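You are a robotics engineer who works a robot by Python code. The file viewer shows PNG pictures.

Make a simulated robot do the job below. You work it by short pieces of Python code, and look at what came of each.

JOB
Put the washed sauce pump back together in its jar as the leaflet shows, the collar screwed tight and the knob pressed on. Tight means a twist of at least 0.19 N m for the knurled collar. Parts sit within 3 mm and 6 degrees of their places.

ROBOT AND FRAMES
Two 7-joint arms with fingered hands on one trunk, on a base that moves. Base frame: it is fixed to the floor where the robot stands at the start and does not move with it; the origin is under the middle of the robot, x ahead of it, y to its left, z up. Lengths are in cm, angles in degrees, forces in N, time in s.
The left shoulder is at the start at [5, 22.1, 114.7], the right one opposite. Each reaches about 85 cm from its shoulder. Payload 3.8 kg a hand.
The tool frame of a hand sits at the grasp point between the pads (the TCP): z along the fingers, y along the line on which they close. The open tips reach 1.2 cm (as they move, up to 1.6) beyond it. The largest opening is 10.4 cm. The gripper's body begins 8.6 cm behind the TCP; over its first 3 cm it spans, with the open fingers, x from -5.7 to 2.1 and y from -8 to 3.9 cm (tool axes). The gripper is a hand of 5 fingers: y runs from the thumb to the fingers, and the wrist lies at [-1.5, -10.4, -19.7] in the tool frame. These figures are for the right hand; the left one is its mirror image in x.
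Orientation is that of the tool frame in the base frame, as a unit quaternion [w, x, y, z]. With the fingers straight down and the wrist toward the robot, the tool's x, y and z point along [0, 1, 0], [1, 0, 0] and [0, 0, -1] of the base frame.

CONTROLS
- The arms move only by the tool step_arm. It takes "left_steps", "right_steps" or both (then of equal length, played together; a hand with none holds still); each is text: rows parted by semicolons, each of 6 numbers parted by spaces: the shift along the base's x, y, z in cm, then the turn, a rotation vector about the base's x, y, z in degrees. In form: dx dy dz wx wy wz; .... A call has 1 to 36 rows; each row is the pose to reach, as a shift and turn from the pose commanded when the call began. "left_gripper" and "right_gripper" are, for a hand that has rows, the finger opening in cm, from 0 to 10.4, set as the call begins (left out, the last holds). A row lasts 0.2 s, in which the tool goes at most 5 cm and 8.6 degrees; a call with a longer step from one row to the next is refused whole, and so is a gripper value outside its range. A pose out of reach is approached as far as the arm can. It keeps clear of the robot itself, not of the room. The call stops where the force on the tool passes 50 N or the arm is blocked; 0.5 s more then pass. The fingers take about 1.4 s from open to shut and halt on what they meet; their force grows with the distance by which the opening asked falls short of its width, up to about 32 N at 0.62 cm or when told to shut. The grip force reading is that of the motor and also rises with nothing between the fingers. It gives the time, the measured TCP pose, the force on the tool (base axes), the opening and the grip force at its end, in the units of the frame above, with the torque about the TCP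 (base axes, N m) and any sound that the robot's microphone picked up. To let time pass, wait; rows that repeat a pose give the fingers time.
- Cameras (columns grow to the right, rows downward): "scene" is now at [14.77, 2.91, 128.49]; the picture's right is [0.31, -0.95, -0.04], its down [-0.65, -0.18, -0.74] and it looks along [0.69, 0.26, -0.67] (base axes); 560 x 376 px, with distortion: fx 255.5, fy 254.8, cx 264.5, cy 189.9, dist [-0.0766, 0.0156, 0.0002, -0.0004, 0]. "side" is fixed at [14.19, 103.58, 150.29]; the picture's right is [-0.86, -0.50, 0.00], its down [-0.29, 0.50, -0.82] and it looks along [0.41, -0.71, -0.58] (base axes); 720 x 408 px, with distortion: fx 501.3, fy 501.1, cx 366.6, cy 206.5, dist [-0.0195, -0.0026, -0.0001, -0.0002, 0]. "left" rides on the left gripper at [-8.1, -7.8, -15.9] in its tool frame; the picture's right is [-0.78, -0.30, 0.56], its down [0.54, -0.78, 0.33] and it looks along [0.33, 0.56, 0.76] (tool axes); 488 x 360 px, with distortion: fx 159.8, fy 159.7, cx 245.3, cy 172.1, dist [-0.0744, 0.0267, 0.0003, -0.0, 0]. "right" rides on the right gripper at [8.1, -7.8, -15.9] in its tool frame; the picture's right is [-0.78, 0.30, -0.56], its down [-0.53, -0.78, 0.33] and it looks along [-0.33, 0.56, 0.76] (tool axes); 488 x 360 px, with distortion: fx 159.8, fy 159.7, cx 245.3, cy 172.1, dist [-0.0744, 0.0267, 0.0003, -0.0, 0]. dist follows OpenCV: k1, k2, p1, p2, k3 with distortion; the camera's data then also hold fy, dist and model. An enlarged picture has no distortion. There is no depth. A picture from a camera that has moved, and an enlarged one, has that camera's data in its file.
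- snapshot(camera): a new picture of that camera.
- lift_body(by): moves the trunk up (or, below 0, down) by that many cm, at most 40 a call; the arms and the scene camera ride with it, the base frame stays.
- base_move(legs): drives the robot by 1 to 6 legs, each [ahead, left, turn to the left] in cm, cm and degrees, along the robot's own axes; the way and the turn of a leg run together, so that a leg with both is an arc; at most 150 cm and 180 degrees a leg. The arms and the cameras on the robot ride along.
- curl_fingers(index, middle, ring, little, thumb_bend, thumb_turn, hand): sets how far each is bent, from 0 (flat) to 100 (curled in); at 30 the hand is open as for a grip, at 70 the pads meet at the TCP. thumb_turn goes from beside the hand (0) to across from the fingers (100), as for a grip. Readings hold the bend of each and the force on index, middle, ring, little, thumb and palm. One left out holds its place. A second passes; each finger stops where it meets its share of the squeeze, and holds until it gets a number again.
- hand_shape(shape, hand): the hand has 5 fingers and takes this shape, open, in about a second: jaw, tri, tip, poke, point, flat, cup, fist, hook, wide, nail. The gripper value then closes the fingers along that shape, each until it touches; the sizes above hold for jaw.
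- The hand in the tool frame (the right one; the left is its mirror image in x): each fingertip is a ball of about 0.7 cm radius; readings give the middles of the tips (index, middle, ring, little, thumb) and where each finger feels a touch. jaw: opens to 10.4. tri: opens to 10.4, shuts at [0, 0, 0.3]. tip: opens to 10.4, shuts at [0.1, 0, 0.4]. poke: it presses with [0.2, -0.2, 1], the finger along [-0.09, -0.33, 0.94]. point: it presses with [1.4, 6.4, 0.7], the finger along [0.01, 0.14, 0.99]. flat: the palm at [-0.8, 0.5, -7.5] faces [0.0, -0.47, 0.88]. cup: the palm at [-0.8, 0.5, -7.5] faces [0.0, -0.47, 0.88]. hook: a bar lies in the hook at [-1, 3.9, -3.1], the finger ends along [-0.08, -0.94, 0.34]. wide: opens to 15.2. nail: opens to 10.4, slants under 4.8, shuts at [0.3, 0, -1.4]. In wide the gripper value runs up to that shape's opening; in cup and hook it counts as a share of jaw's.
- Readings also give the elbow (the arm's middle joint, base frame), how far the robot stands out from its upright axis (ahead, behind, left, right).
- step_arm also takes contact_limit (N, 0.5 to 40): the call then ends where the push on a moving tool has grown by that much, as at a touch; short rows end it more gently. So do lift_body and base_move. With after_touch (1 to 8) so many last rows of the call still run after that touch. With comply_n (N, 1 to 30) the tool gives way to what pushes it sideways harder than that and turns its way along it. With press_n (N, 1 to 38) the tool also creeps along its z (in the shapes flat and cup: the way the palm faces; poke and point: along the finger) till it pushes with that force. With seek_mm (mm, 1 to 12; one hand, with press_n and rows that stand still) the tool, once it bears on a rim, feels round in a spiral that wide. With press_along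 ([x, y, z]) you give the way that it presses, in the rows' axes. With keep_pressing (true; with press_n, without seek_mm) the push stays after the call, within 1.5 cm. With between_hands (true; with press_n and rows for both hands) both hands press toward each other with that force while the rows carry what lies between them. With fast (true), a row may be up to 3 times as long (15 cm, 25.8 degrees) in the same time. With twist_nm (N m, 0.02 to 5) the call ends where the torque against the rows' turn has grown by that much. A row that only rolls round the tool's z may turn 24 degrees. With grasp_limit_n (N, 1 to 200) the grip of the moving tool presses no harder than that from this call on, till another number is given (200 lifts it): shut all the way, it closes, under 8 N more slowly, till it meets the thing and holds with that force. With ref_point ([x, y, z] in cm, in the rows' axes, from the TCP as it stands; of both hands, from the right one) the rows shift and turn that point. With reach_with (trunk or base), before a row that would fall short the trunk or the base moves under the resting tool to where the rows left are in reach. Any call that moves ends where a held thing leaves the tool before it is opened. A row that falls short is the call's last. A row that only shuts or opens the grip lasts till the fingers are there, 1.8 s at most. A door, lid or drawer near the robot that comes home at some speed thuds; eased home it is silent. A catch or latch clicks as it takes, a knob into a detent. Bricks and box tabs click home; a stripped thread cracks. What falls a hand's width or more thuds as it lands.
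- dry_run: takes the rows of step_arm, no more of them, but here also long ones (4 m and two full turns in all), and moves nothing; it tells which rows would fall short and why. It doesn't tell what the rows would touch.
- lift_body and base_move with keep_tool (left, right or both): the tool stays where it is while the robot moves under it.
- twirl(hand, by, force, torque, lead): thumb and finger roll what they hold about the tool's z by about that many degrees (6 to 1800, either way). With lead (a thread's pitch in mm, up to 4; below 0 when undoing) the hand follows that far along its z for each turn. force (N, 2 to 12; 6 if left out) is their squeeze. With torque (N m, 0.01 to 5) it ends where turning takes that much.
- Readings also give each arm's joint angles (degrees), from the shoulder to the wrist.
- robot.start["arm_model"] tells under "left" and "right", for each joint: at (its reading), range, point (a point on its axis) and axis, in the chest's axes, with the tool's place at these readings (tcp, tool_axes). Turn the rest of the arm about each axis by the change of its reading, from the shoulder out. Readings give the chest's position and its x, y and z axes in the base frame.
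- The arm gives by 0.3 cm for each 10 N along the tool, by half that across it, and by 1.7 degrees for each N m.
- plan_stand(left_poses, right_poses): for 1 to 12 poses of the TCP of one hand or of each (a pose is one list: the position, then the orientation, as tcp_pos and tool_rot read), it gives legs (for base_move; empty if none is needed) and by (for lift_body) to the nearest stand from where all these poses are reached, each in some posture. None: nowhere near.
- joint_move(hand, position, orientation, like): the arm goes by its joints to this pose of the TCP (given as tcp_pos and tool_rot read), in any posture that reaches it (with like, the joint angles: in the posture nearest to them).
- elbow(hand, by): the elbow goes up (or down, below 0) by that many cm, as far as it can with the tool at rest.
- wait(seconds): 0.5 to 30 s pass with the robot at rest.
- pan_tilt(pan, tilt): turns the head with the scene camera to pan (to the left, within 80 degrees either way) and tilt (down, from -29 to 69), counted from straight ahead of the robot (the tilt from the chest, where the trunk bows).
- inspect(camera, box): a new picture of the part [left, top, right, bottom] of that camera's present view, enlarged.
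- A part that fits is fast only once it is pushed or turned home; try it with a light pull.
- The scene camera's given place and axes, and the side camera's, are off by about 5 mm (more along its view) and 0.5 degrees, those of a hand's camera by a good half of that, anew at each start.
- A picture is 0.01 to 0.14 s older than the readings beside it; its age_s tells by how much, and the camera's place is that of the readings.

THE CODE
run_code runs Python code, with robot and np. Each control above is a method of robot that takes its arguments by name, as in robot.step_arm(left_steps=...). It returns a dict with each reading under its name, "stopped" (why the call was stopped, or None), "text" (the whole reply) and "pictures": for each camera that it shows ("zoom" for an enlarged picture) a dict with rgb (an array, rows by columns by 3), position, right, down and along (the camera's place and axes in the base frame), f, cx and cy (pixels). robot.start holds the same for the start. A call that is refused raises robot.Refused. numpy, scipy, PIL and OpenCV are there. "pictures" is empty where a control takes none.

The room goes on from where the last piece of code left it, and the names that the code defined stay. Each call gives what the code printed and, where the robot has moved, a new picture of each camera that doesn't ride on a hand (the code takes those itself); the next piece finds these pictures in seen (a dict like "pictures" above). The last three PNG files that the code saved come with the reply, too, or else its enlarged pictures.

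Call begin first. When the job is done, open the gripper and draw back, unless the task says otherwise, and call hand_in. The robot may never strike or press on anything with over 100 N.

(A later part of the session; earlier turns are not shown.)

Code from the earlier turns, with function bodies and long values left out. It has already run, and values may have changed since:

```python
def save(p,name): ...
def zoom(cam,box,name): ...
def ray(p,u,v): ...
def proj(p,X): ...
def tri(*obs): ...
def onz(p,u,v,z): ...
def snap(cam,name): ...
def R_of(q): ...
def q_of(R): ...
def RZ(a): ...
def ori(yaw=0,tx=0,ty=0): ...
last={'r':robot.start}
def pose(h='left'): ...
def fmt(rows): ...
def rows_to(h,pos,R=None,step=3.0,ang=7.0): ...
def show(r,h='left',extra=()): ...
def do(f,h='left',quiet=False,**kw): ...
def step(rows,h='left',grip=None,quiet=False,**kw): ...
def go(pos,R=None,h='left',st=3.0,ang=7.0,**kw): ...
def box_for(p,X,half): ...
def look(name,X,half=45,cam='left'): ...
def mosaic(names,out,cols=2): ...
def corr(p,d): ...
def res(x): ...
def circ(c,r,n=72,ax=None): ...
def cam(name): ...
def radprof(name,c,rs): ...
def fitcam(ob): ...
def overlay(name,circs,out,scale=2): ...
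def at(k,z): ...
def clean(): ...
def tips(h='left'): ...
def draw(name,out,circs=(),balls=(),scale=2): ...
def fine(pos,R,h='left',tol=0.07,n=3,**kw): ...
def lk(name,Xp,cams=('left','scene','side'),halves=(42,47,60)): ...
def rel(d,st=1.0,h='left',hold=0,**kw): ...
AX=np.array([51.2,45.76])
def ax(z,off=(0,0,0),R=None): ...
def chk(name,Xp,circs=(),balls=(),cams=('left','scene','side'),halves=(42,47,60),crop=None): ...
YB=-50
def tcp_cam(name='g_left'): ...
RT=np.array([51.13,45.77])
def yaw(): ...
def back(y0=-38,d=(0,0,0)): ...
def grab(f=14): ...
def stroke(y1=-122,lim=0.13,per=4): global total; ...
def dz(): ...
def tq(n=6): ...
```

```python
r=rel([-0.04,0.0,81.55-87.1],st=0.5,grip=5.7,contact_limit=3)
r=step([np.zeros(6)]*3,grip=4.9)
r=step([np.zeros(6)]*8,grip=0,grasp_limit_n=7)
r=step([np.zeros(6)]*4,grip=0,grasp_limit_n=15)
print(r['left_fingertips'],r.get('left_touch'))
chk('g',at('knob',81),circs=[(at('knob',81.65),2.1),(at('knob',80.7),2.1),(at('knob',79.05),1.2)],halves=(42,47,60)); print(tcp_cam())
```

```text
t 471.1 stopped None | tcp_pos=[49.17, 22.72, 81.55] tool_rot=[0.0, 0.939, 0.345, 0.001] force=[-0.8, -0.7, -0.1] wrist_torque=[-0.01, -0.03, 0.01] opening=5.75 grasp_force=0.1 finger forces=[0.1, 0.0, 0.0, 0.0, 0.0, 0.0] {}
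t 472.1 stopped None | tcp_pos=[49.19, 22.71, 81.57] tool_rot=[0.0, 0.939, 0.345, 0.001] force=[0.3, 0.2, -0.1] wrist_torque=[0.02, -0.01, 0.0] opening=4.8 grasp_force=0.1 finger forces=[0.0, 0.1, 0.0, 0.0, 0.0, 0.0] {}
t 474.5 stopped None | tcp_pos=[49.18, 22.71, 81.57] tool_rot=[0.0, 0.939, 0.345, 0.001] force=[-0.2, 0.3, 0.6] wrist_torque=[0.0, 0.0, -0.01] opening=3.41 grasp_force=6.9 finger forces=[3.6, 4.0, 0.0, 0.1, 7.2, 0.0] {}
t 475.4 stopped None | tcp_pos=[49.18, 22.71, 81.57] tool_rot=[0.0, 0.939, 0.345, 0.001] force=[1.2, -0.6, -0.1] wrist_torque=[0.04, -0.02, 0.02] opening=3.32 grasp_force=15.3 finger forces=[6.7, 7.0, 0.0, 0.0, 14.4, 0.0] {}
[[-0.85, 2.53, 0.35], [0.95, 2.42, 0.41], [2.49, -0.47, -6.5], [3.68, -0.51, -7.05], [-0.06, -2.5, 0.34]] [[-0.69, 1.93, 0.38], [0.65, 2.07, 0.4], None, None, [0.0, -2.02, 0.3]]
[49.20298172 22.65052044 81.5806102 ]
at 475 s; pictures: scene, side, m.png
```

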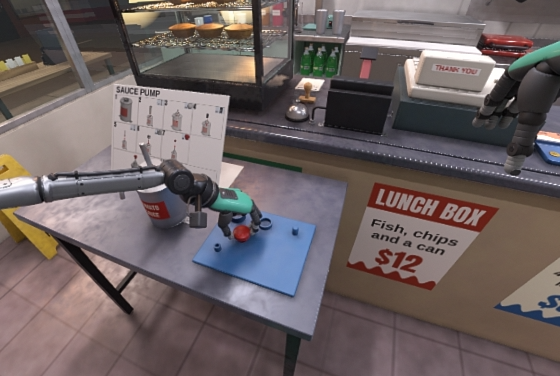

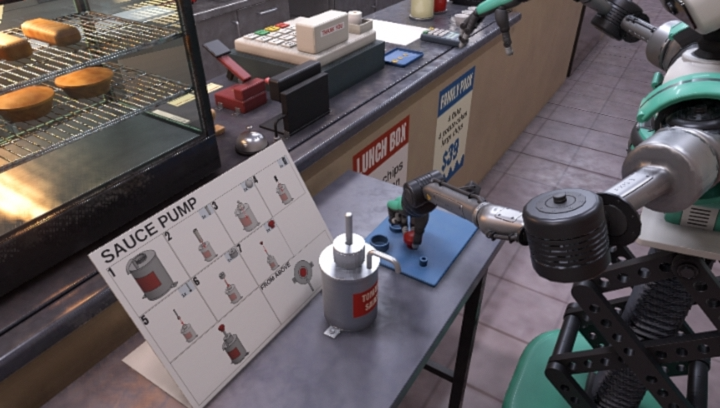

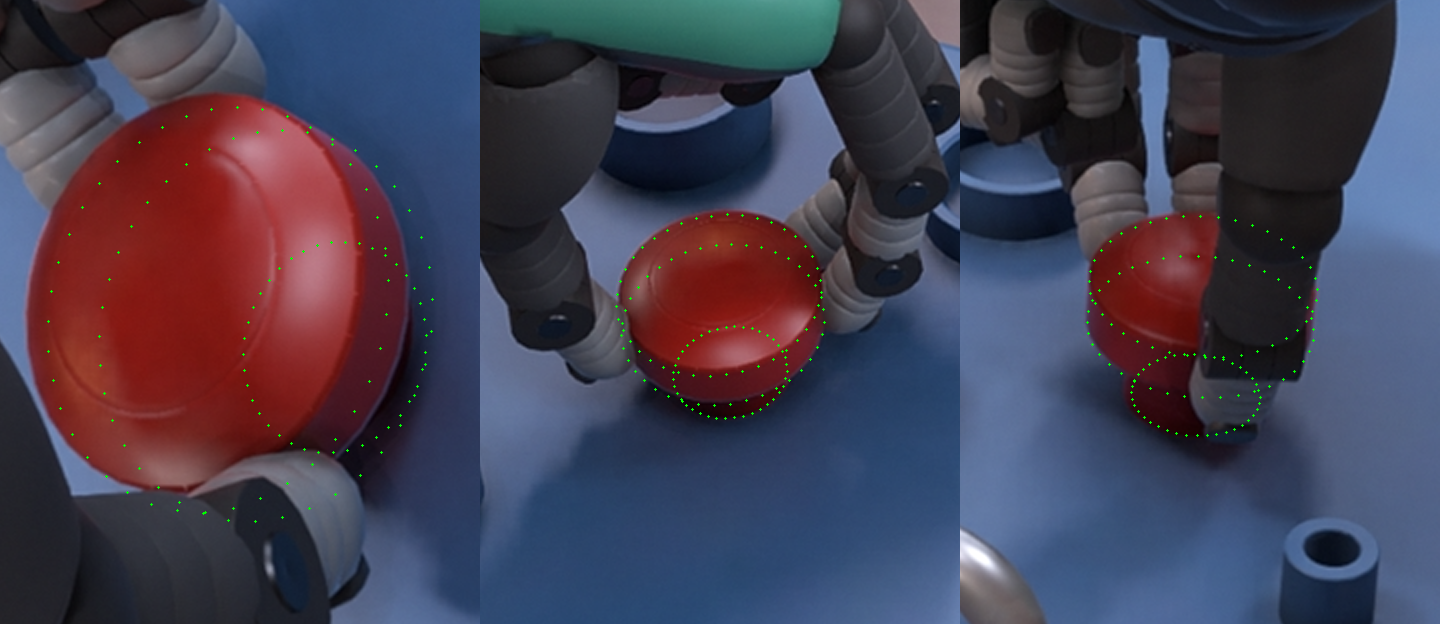

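```python
r=rel([0,0,2],st=0.4); print(r.get('left_touch'))
if not r['stopped']: r=rel([0,0,23],st=1.5)
if not r['stopped']: r=go(np.r_[RT,106.5],ori(-50),st=1.3)
if not r['stopped']: r=rel([0,0,-1.7],st=0.3,hold=2,contact_limit=2)
print(r['left_fingertips'],r.get('left_touch'))
p,R=pose()
chk('g',np.r_[AX,102.5],circs=[(np.r_[RT,101.5],0.6),(np.r_[RT,p[2]+0.1],2.1),(np.r_[RT,p[2]-0.85],2.1),(np.r_[RT,p[2]-2.5],1.25)],halves=(42,47,60)); print(tcp_cam())
```

```text
t 477.0 stopped None | tcp_pos=[49.12, 22.57, 83.47] tool_rot=[0.0, 0.939, 0.345, 0.001] force=[0.2, 0.2, 0.9] wrist_torque=[0.02, 0.01, 0.02] opening=3.32 grasp_force=14.3 finger forces=[6.7, 7.1, 0.1, 0.1, 14.5, 0.0] {}
[[-0.69, 2.01, 0.3], [0.68, 2.02, 0.33], None, None, [0.06, -2.01, 0.3]]
t 480.7 stopped None | tcp_pos=[49.1, 22.68, 106.36] tool_rot=[0.0, 0.939, 0.345, 0.001] force=[-0.7, -0.4, -0.9] wrist_torque=[0.01, -0.01, 0.0] opening=3.41 grasp_force=15.2 finger forces=[7.3, 6.5, 0.1, 0.0, 14.5, 0.0] {}
t 485.2 stopped None | tcp_pos=[51.12, 45.92, 106.58] tool_rot=[-0.002, 0.939, 0.343, 0.002] force=[1.3, 0.2, -1.1] wrist_torque=[-0.01, -0.04, 0.0] opening=3.31 grasp_force=14.7 finger forces=[8.3, 7.1, 0.1, 0.0, 14.4, 0.0] {}
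t 487.0 stopped None | tcp_pos=[51.35, 45.8, 104.92] tool_rot=[-0.002, 0.939, 0.343, 0.002] force=[0.1, -0.6, 0.4] wrist_torque=[0.03, 0.0, 0.01] opening=3.31 grasp_force=15.3 finger forces=[8.4, 7.3, 0.0, 0.0, 14.2, 0.0] {}
[[-0.95, 2.35, 0.39], [0.74, 2.38, 0.43], [2.49, -0.47, -6.5], [3.68, -0.51, -7.05], [-0.06, -2.5, 0.34]] [[-0.73, 1.96, 0.36], [0.57, 1.87, 0.36], None, None, [-0.02, -2.02, 0.27]]
[ 51.3283551   45.75894502 104.86321044]
at 487 s; pictures: scene, side, m.png
```

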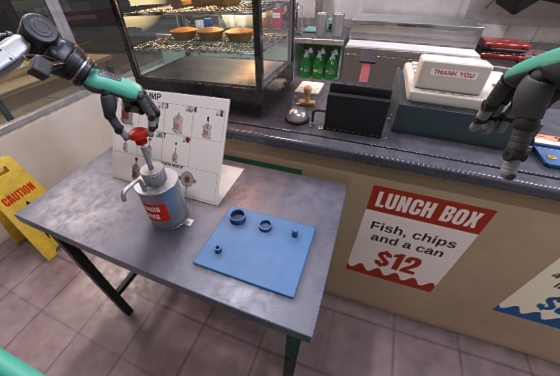

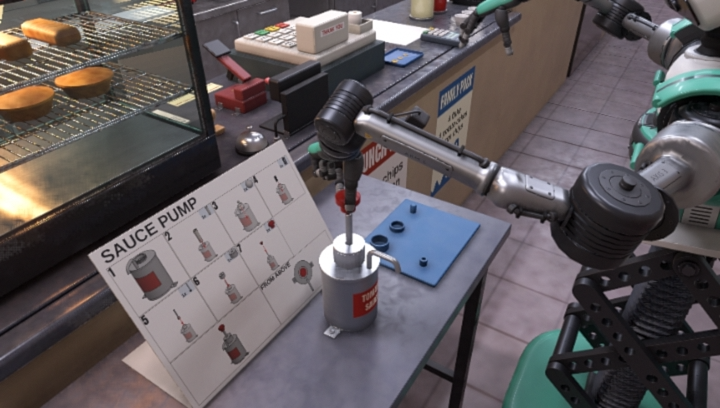

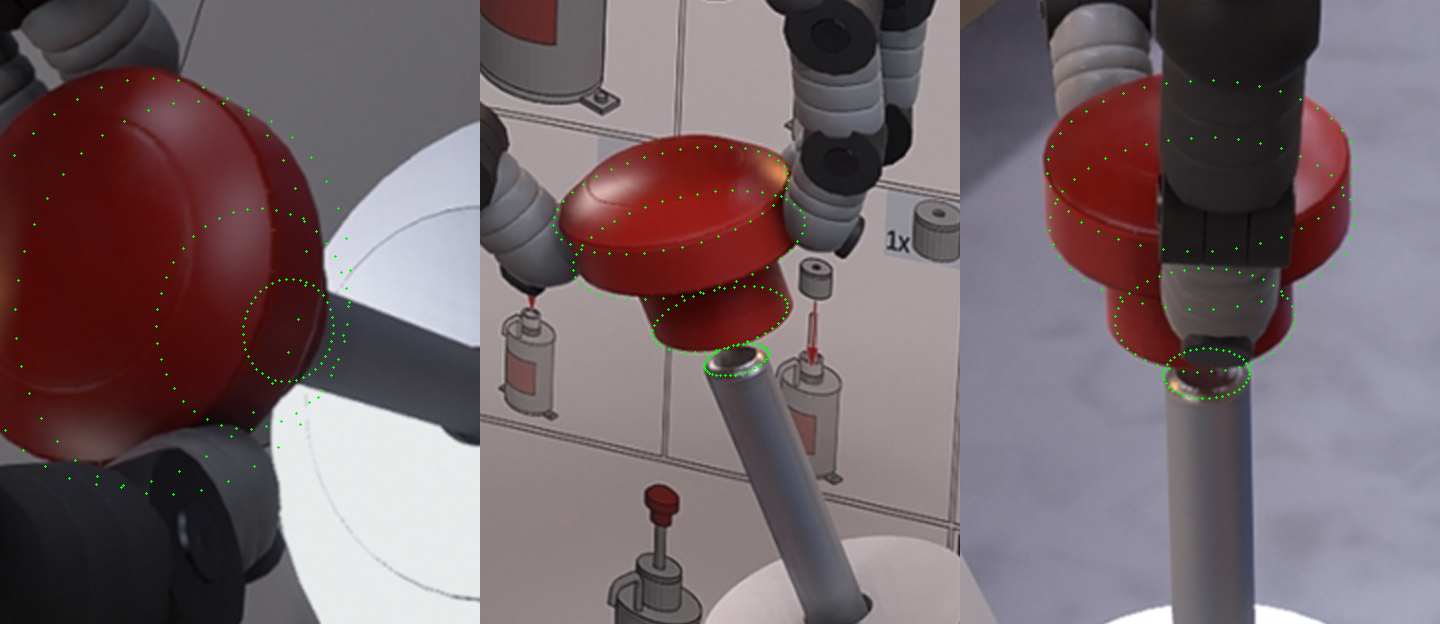

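```python
rel([-0.06,-0.04,-0.4],st=0.2,hold=1)
r=rel([0,0,-3.0],st=0.1,contact_limit=3)
r=do('wait',seconds=1); print(r['left_mean force'],r.get('left_touch'))
p,R=pose()
chk('g',np.r_[AX,100.5],circs=[(np.r_[RT,101.5],0.6),(np.r_[RT,p[2]+0.1],2.1),(np.r_[RT,p[2]-2.5],1.25),(np.r_[AX,95.25],2.78)],halves=(42,47,60)); print(tcp_cam())
```

```text
t 487.9 stopped None | tcp_pos=[51.27, 45.67, 104.38] tool_rot=[-0.002, 0.939, 0.343, 0.001] force=[-0.3, 0.4, 0.2] wrist_torque=[0.02, -0.01, -0.01] opening=3.31 grasp_force=15.2 finger forces=[8.2, 7.1, 0.0, 0.0, 14.3, 0.1] {}
t 492.8 stopped stopped in row 22 (left hand): the force on the tool changed by as much as was asked; the commanded pose now lies on the row's line, as far along as the tool got | tcp_pos=[51.2, 45.69, 102.69] tool_rot=[-0.002, 0.939, 0.343, 0.002] force=[0.5, 1.0, 0.2] wrist_torque=[0.04, -0.01, -0.02] opening=3.31 grasp_force=15.1 finger forces=[8.4, 7.2, 0.0, 0.1, 14.7, 0.0] {'heard': 'snap'}
t 493.8 stopped None | tcp_pos=[51.19, 45.69, 102.69] tool_rot=[-0.002, 0.939, 0.343, 0.002] force=[-0.3, -0.1, 1.3] wrist_torque=[0.02, 0.02, -0.02] opening=3.31 grasp_force=14.6 finger forces=[8.4, 7.2, 0.0, 0.0, 14.8, 0.0] {}
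[0.1, 0.58, 1.32] [[-0.69, 1.99, 0.46], [0.58, 1.83, 0.41], None, None, [0.05, -2.1, 0.32]]
[ 51.2583551   45.79894502 102.67321044]
at 494 s; pictures: scene, side, m.png
```

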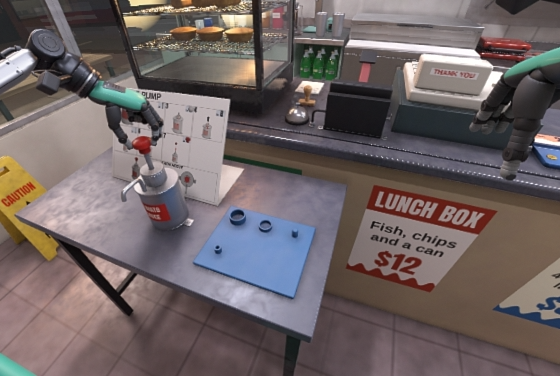

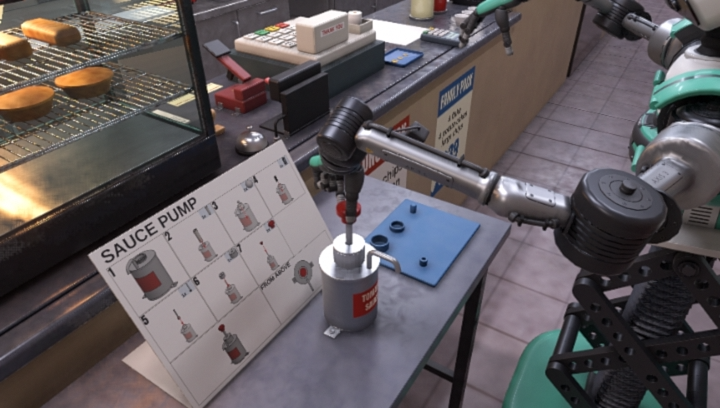

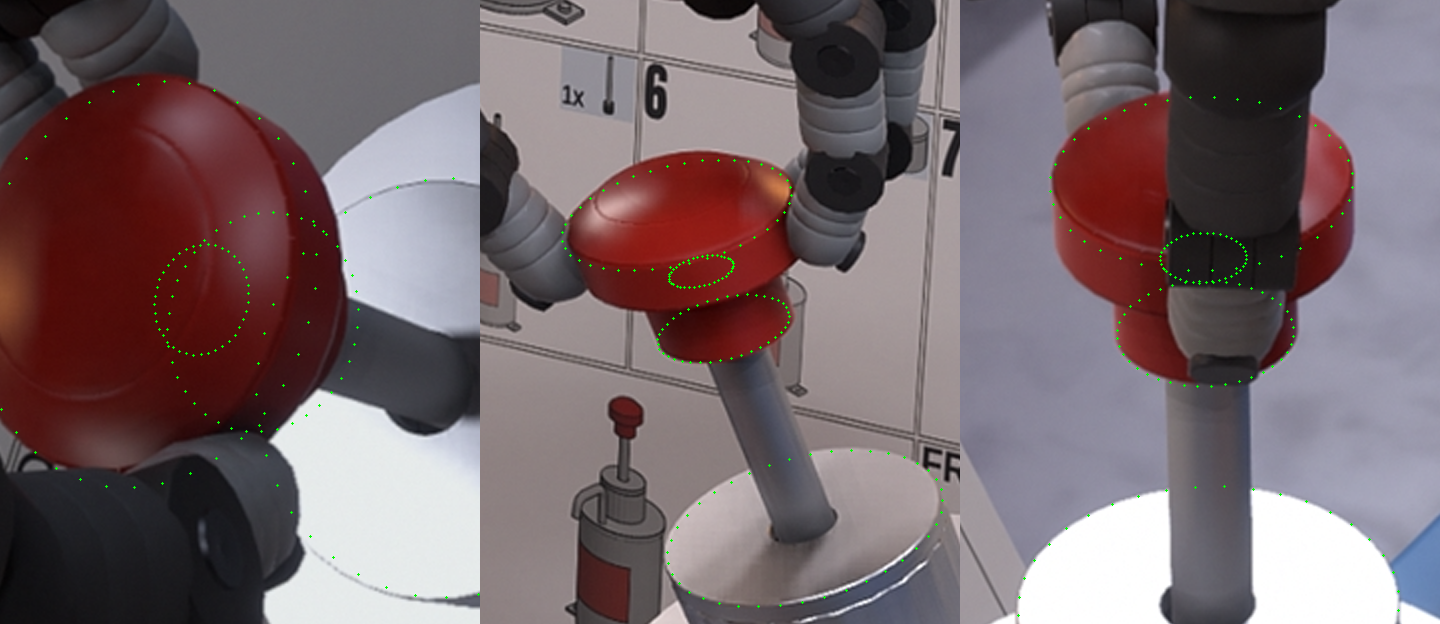

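```python
z0=pose()[0][2]; dn=0
for i in range(5):
    r=rel([0,0,-0.15],hold=3,quiet=True); dn+=0.15
    print(round(dn,2),r['left_tcp_pos'],r['left_mean force'],r.get('heard'),r['stopped'])
    if r['left_mean force'][2]>8 or r['stopped']: break
n0=lk('pr',np.r_[AX,100],cams=('scene',))
r=rel([0,0,dn],st=0.15,hold=3); print(r['left_mean force'])
r=rel([0,0,1.8],st=0.15,hold=3,contact_limit=3); print(r.get('left_mean force'),r.get('left_touch'))
n1=lk('pl',np.r_[AX,100],cams=('scene','side'))
mosaic(n0+n1,'m.png')
```

```text
0.15 [51.19, 45.69, 102.68] [0.03, 0.74, 2.42] None None
0.3 [51.2, 45.68, 102.66] [-0.11, 0.87, 5.88] None None
0.45 [51.16, 45.57, 102.61] [-0.1, 0.97, 7.06] None None
0.6 [51.12, 45.55, 102.58] [0.29, 1.14, 9.15] None None
t 499.3 stopped None | tcp_pos=[51.15, 45.59, 102.64] tool_rot=[-0.003, 0.939, 0.343, 0.001] force=[-0.4, -0.2, 0.6] wrist_torque=[-0.03, 0.0, 0.01] opening=3.41 grasp_force=14.7 finger forces=[8.5, 7.9, 0.0, 0.1, 15.1, 0.1] {}
[0.35, 0.2, 1.36]
t 502.5 stopped None | tcp_pos=[51.25, 45.77, 104.38] tool_rot=[-0.003, 0.939, 0.343, 0.001] force=[1.1, 0.0, -0.9] wrist_torque=[0.0, 0.01, -0.03] opening=3.39 grasp_force=14.7 finger forces=[8.8, 7.3, 0.1, 0.0, 14.7, 0.0] {}
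[0.1, -0.21, -0.54] [[-0.73, 1.96, 0.39], [0.68, 1.92, 0.31], None, None, [-0.04, -2.12, 0.29]]
at 503 s; pictures: scene, side, m.png
```

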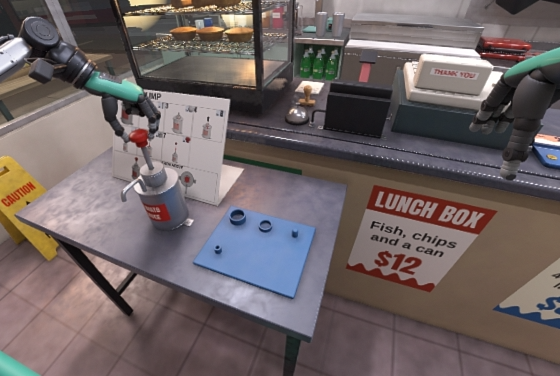

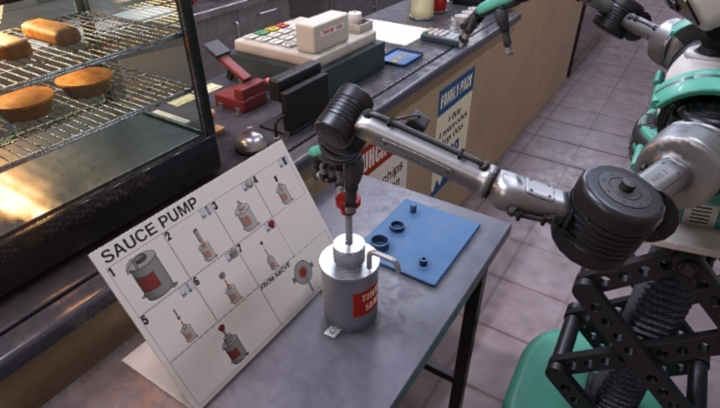

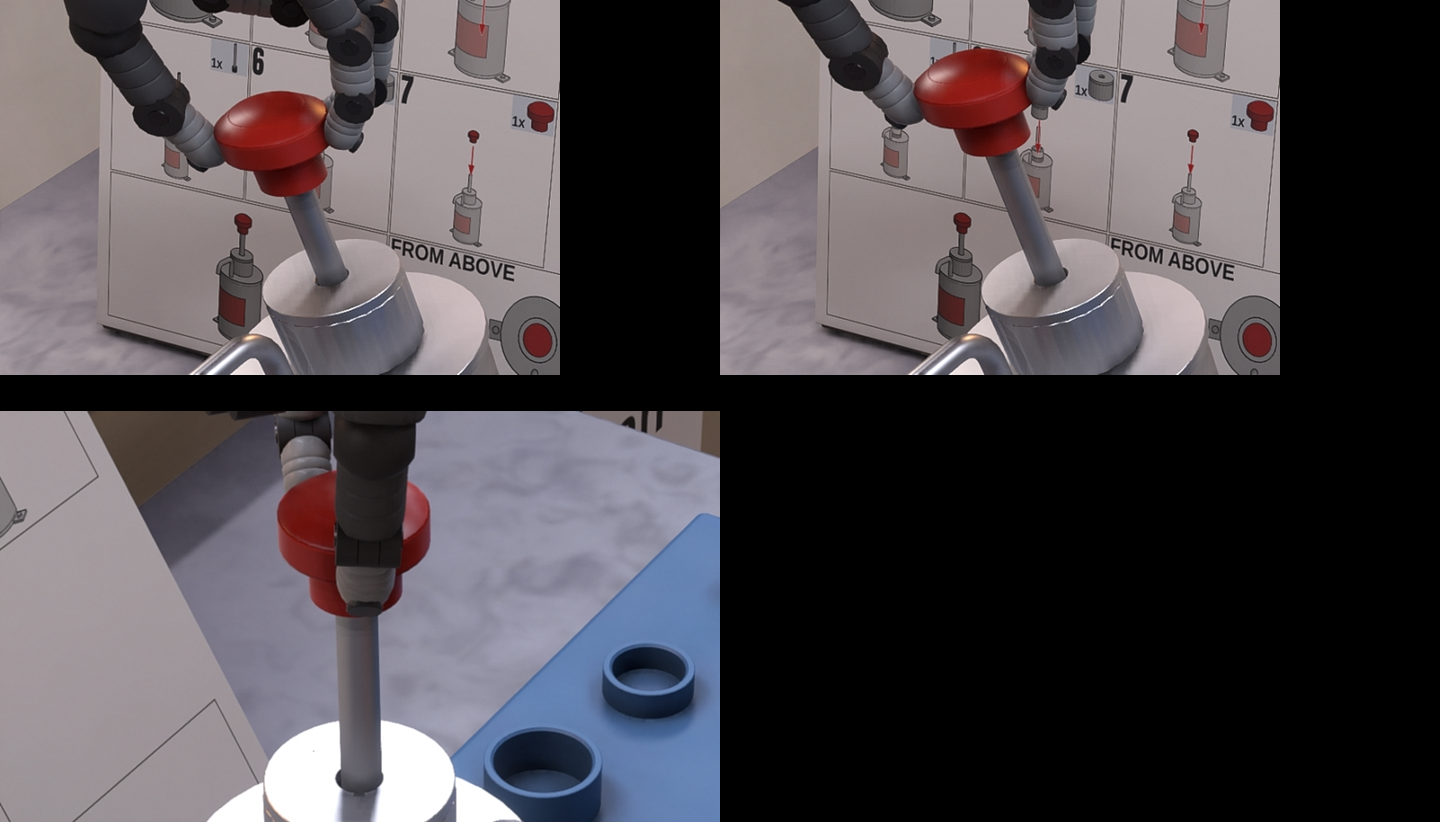

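```python
r=rel([0,0,-2.3],st=0.1,contact_limit=2.5)
r=do('wait',seconds=1); print(r['left_mean force'])
r=step([np.zeros(6)]*5,grip=6.5)
r=rel([0,0,7],st=1.0,contact_limit=4)
n=chk('fin',np.r_[AX,99.5],circs=[(np.r_[AX,102.8],2.1),(np.r_[AX,100.2],1.25),(np.r_[AX,95.25],2.78)],halves=(50,55,70))
```

```text
t 507.2 stopped stopped in row 21 (left hand): the force on the tool changed by as much as was asked; the commanded pose now lies on the row's line, as far along as the tool got | tcp_pos=[51.08, 45.69, 102.56] tool_rot=[-0.003, 0.939, 0.343, 0.001] force=[0.4, 0.4, -0.3] wrist_torque=[0.04, 0.02, -0.02] opening=3.39 grasp_force=15.0 finger forces=[8.8, 7.4, 0.0, 0.1, 14.7, 0.1] {}
t 508.2 stopped None | tcp_pos=[51.09, 45.7, 102.56] tool_rot=[-0.003, 0.939, 0.343, 0.001] force=[0.3, -0.1, 1.0] wrist_torque=[0.01, -0.02, 0.01] opening=3.39 grasp_force=14.9 finger forces=[8.8, 7.4, 0.0, 0.0, 14.8, 0.0] {}
[0.02, 0.29, 0.9]
t 510.3 stopped None | tcp_pos=[51.09, 45.7, 102.53] tool_rot=[-0.003, 0.939, 0.343, 0.001] force=[0.9, 0.4, 0.4] wrist_torque=[0.01, 0.0, 0.01] opening=6.41 grasp_force=0.0 finger forces=[0.0, 0.0, 0.1, 0.0, 0.0, 0.1] {}
t 513.5 stopped None | tcp_pos=[51.24, 45.68, 109.59] tool_rot=[-0.003, 0.939, 0.343, 0.001] force=[0.5, -0.1, -0.6] wrist_torque=[0.01, 0.0, -0.01] opening=6.41 grasp_force=0.1 finger forces=[0.0, 0.1, 0.0, 0.1, 0.0, 0.0] {}
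at 514 s; pictures: scene, side, m.png
```

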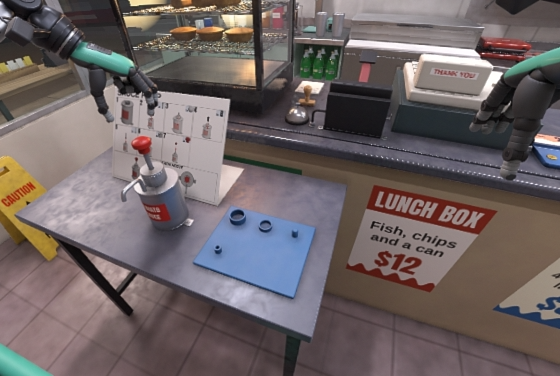

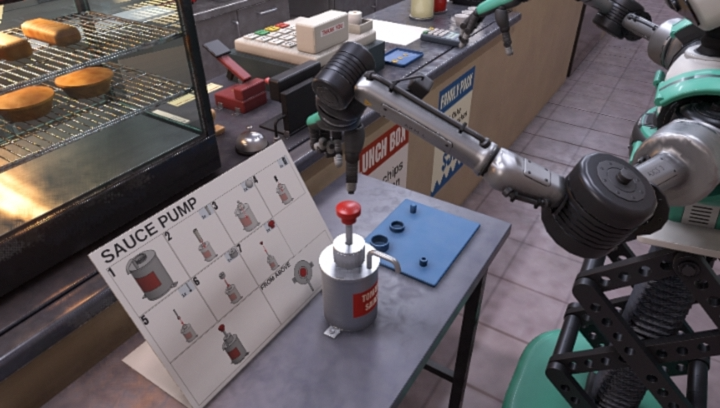

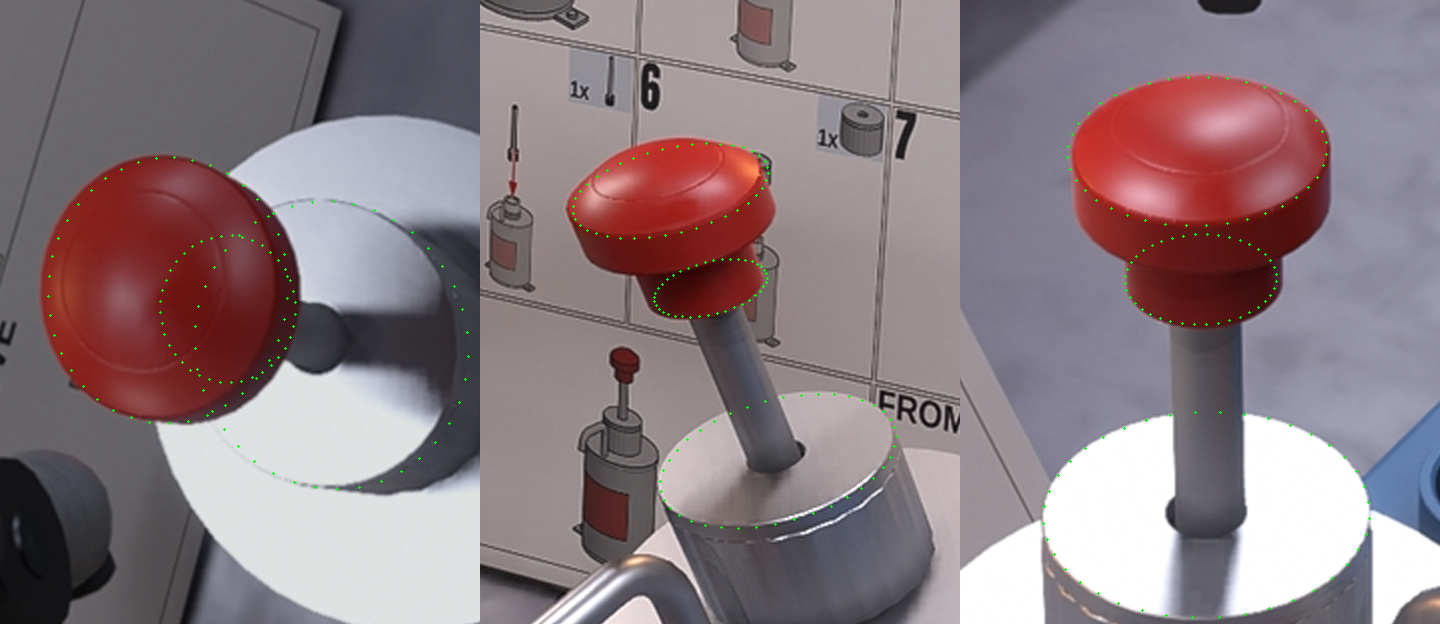

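```python
rel([0,0,5],st=2)
go((38,36.5,114),ori(0))
do('hand_shape',shape='jaw',hand='left')
r=do('wait',seconds=3)
zoom('scene',[100,110,230,240],'f1'); zoom('side',[190,185,410,375],'f2'); zoom('side',[200,315,270,375],'f3')
mosaic(['f1','f2','f3'],'m.png'); clean()
```

```text
t 514.7 stopped None | tcp_pos=[51.3, 45.59, 114.65] tool_rot=[-0.003, 0.939, 0.343, 0.001] force=[0.2, -0.8, -0.1] wrist_torque=[0.0, 0.01, 0.01] opening=6.46 grasp_force=0.0 finger forces=[0.1, 0.0, 0.1, 0.0, 0.0, 0.1] {}
t 516.6 stopped None | tcp_pos=[37.93, 36.51, 113.99] tool_rot=[0.004, 0.709, 0.706, 0.004] force=[0.2, -0.1, -0.8] wrist_torque=[-0.03, 0.01, -0.03] opening=6.46 grasp_force=0.0 finger forces=[0.1, 0.1, 0.1, 0.1, 0.0, 0.0] {}
t 517.5 stopped None | tcp_pos=[38.0, 36.59, 113.98] tool_rot=[0.002, 0.709, 0.705, 0.0] force=[0.9, 0.0, 0.1] wrist_torque=[0.04, 0.01, -0.01] opening=9.91 grasp_force=0.1 finger forces=[0.0, 0.1, 0.1, 0.0, 0.0, 0.0] {}
t 520.5 stopped None | tcp_pos=[37.99, 36.58, 113.99] tool_rot=[0.002, 0.709, 0.705, 0.0] force=[0.4, -0.1, -0.2] wrist_torque=[0.01, -0.04, 0.0] opening=9.92 grasp_force=0.0 finger forces=[0.1, 0.0, 0.1, 0.0, 0.0, 0.0] {}
at 521 s; pictures: scene, side, m.png
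```

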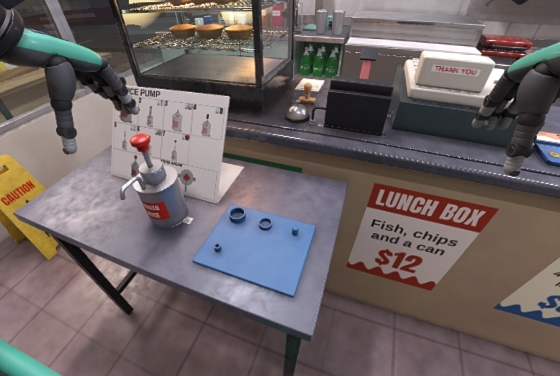

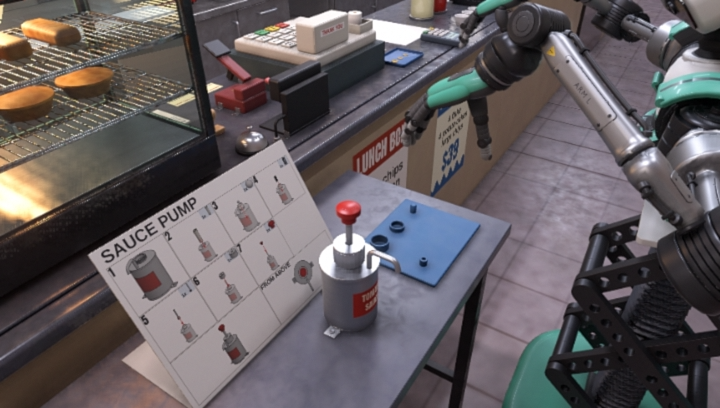

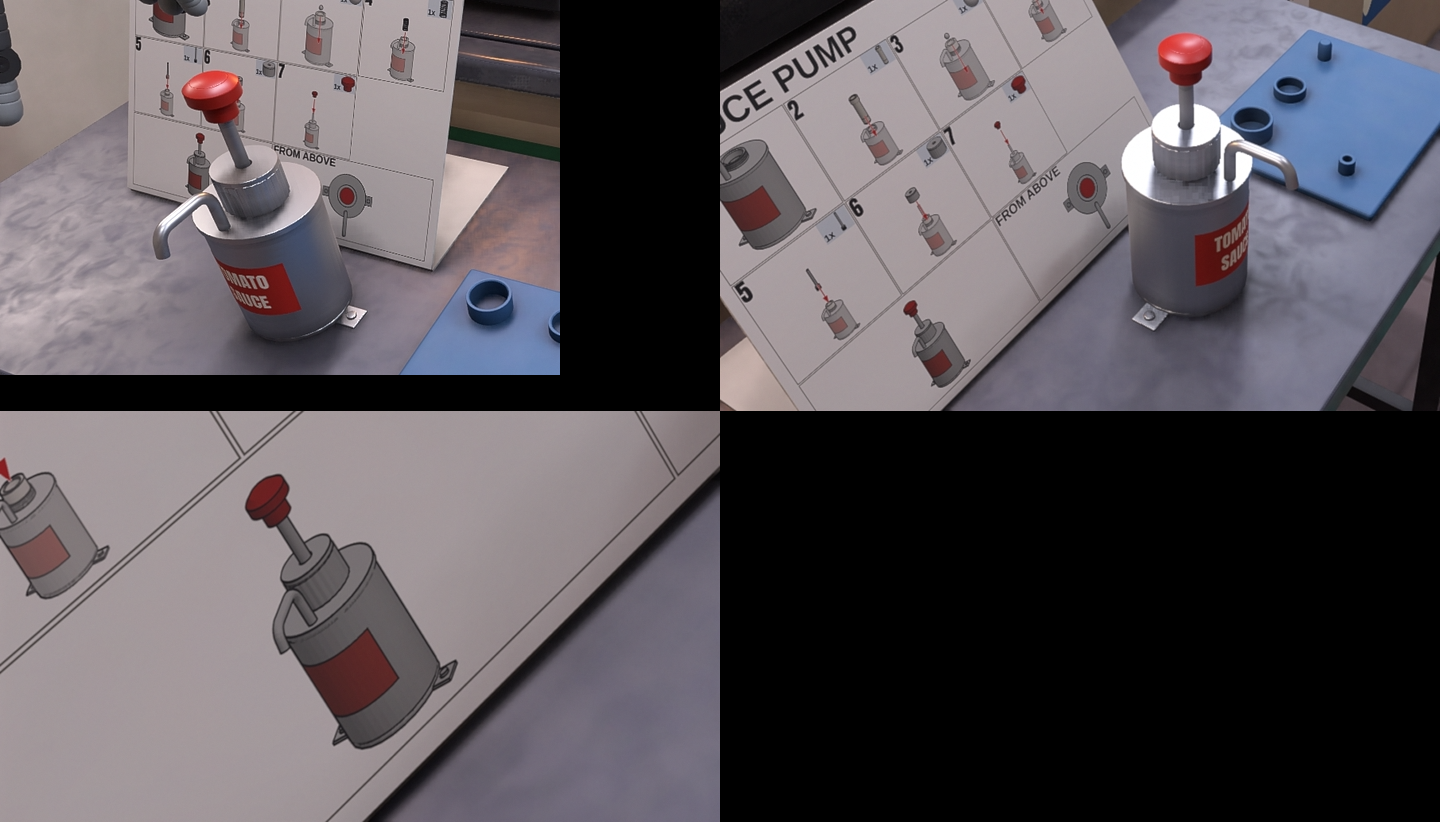

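Request:
hand_in()

```text
Handed in.
```

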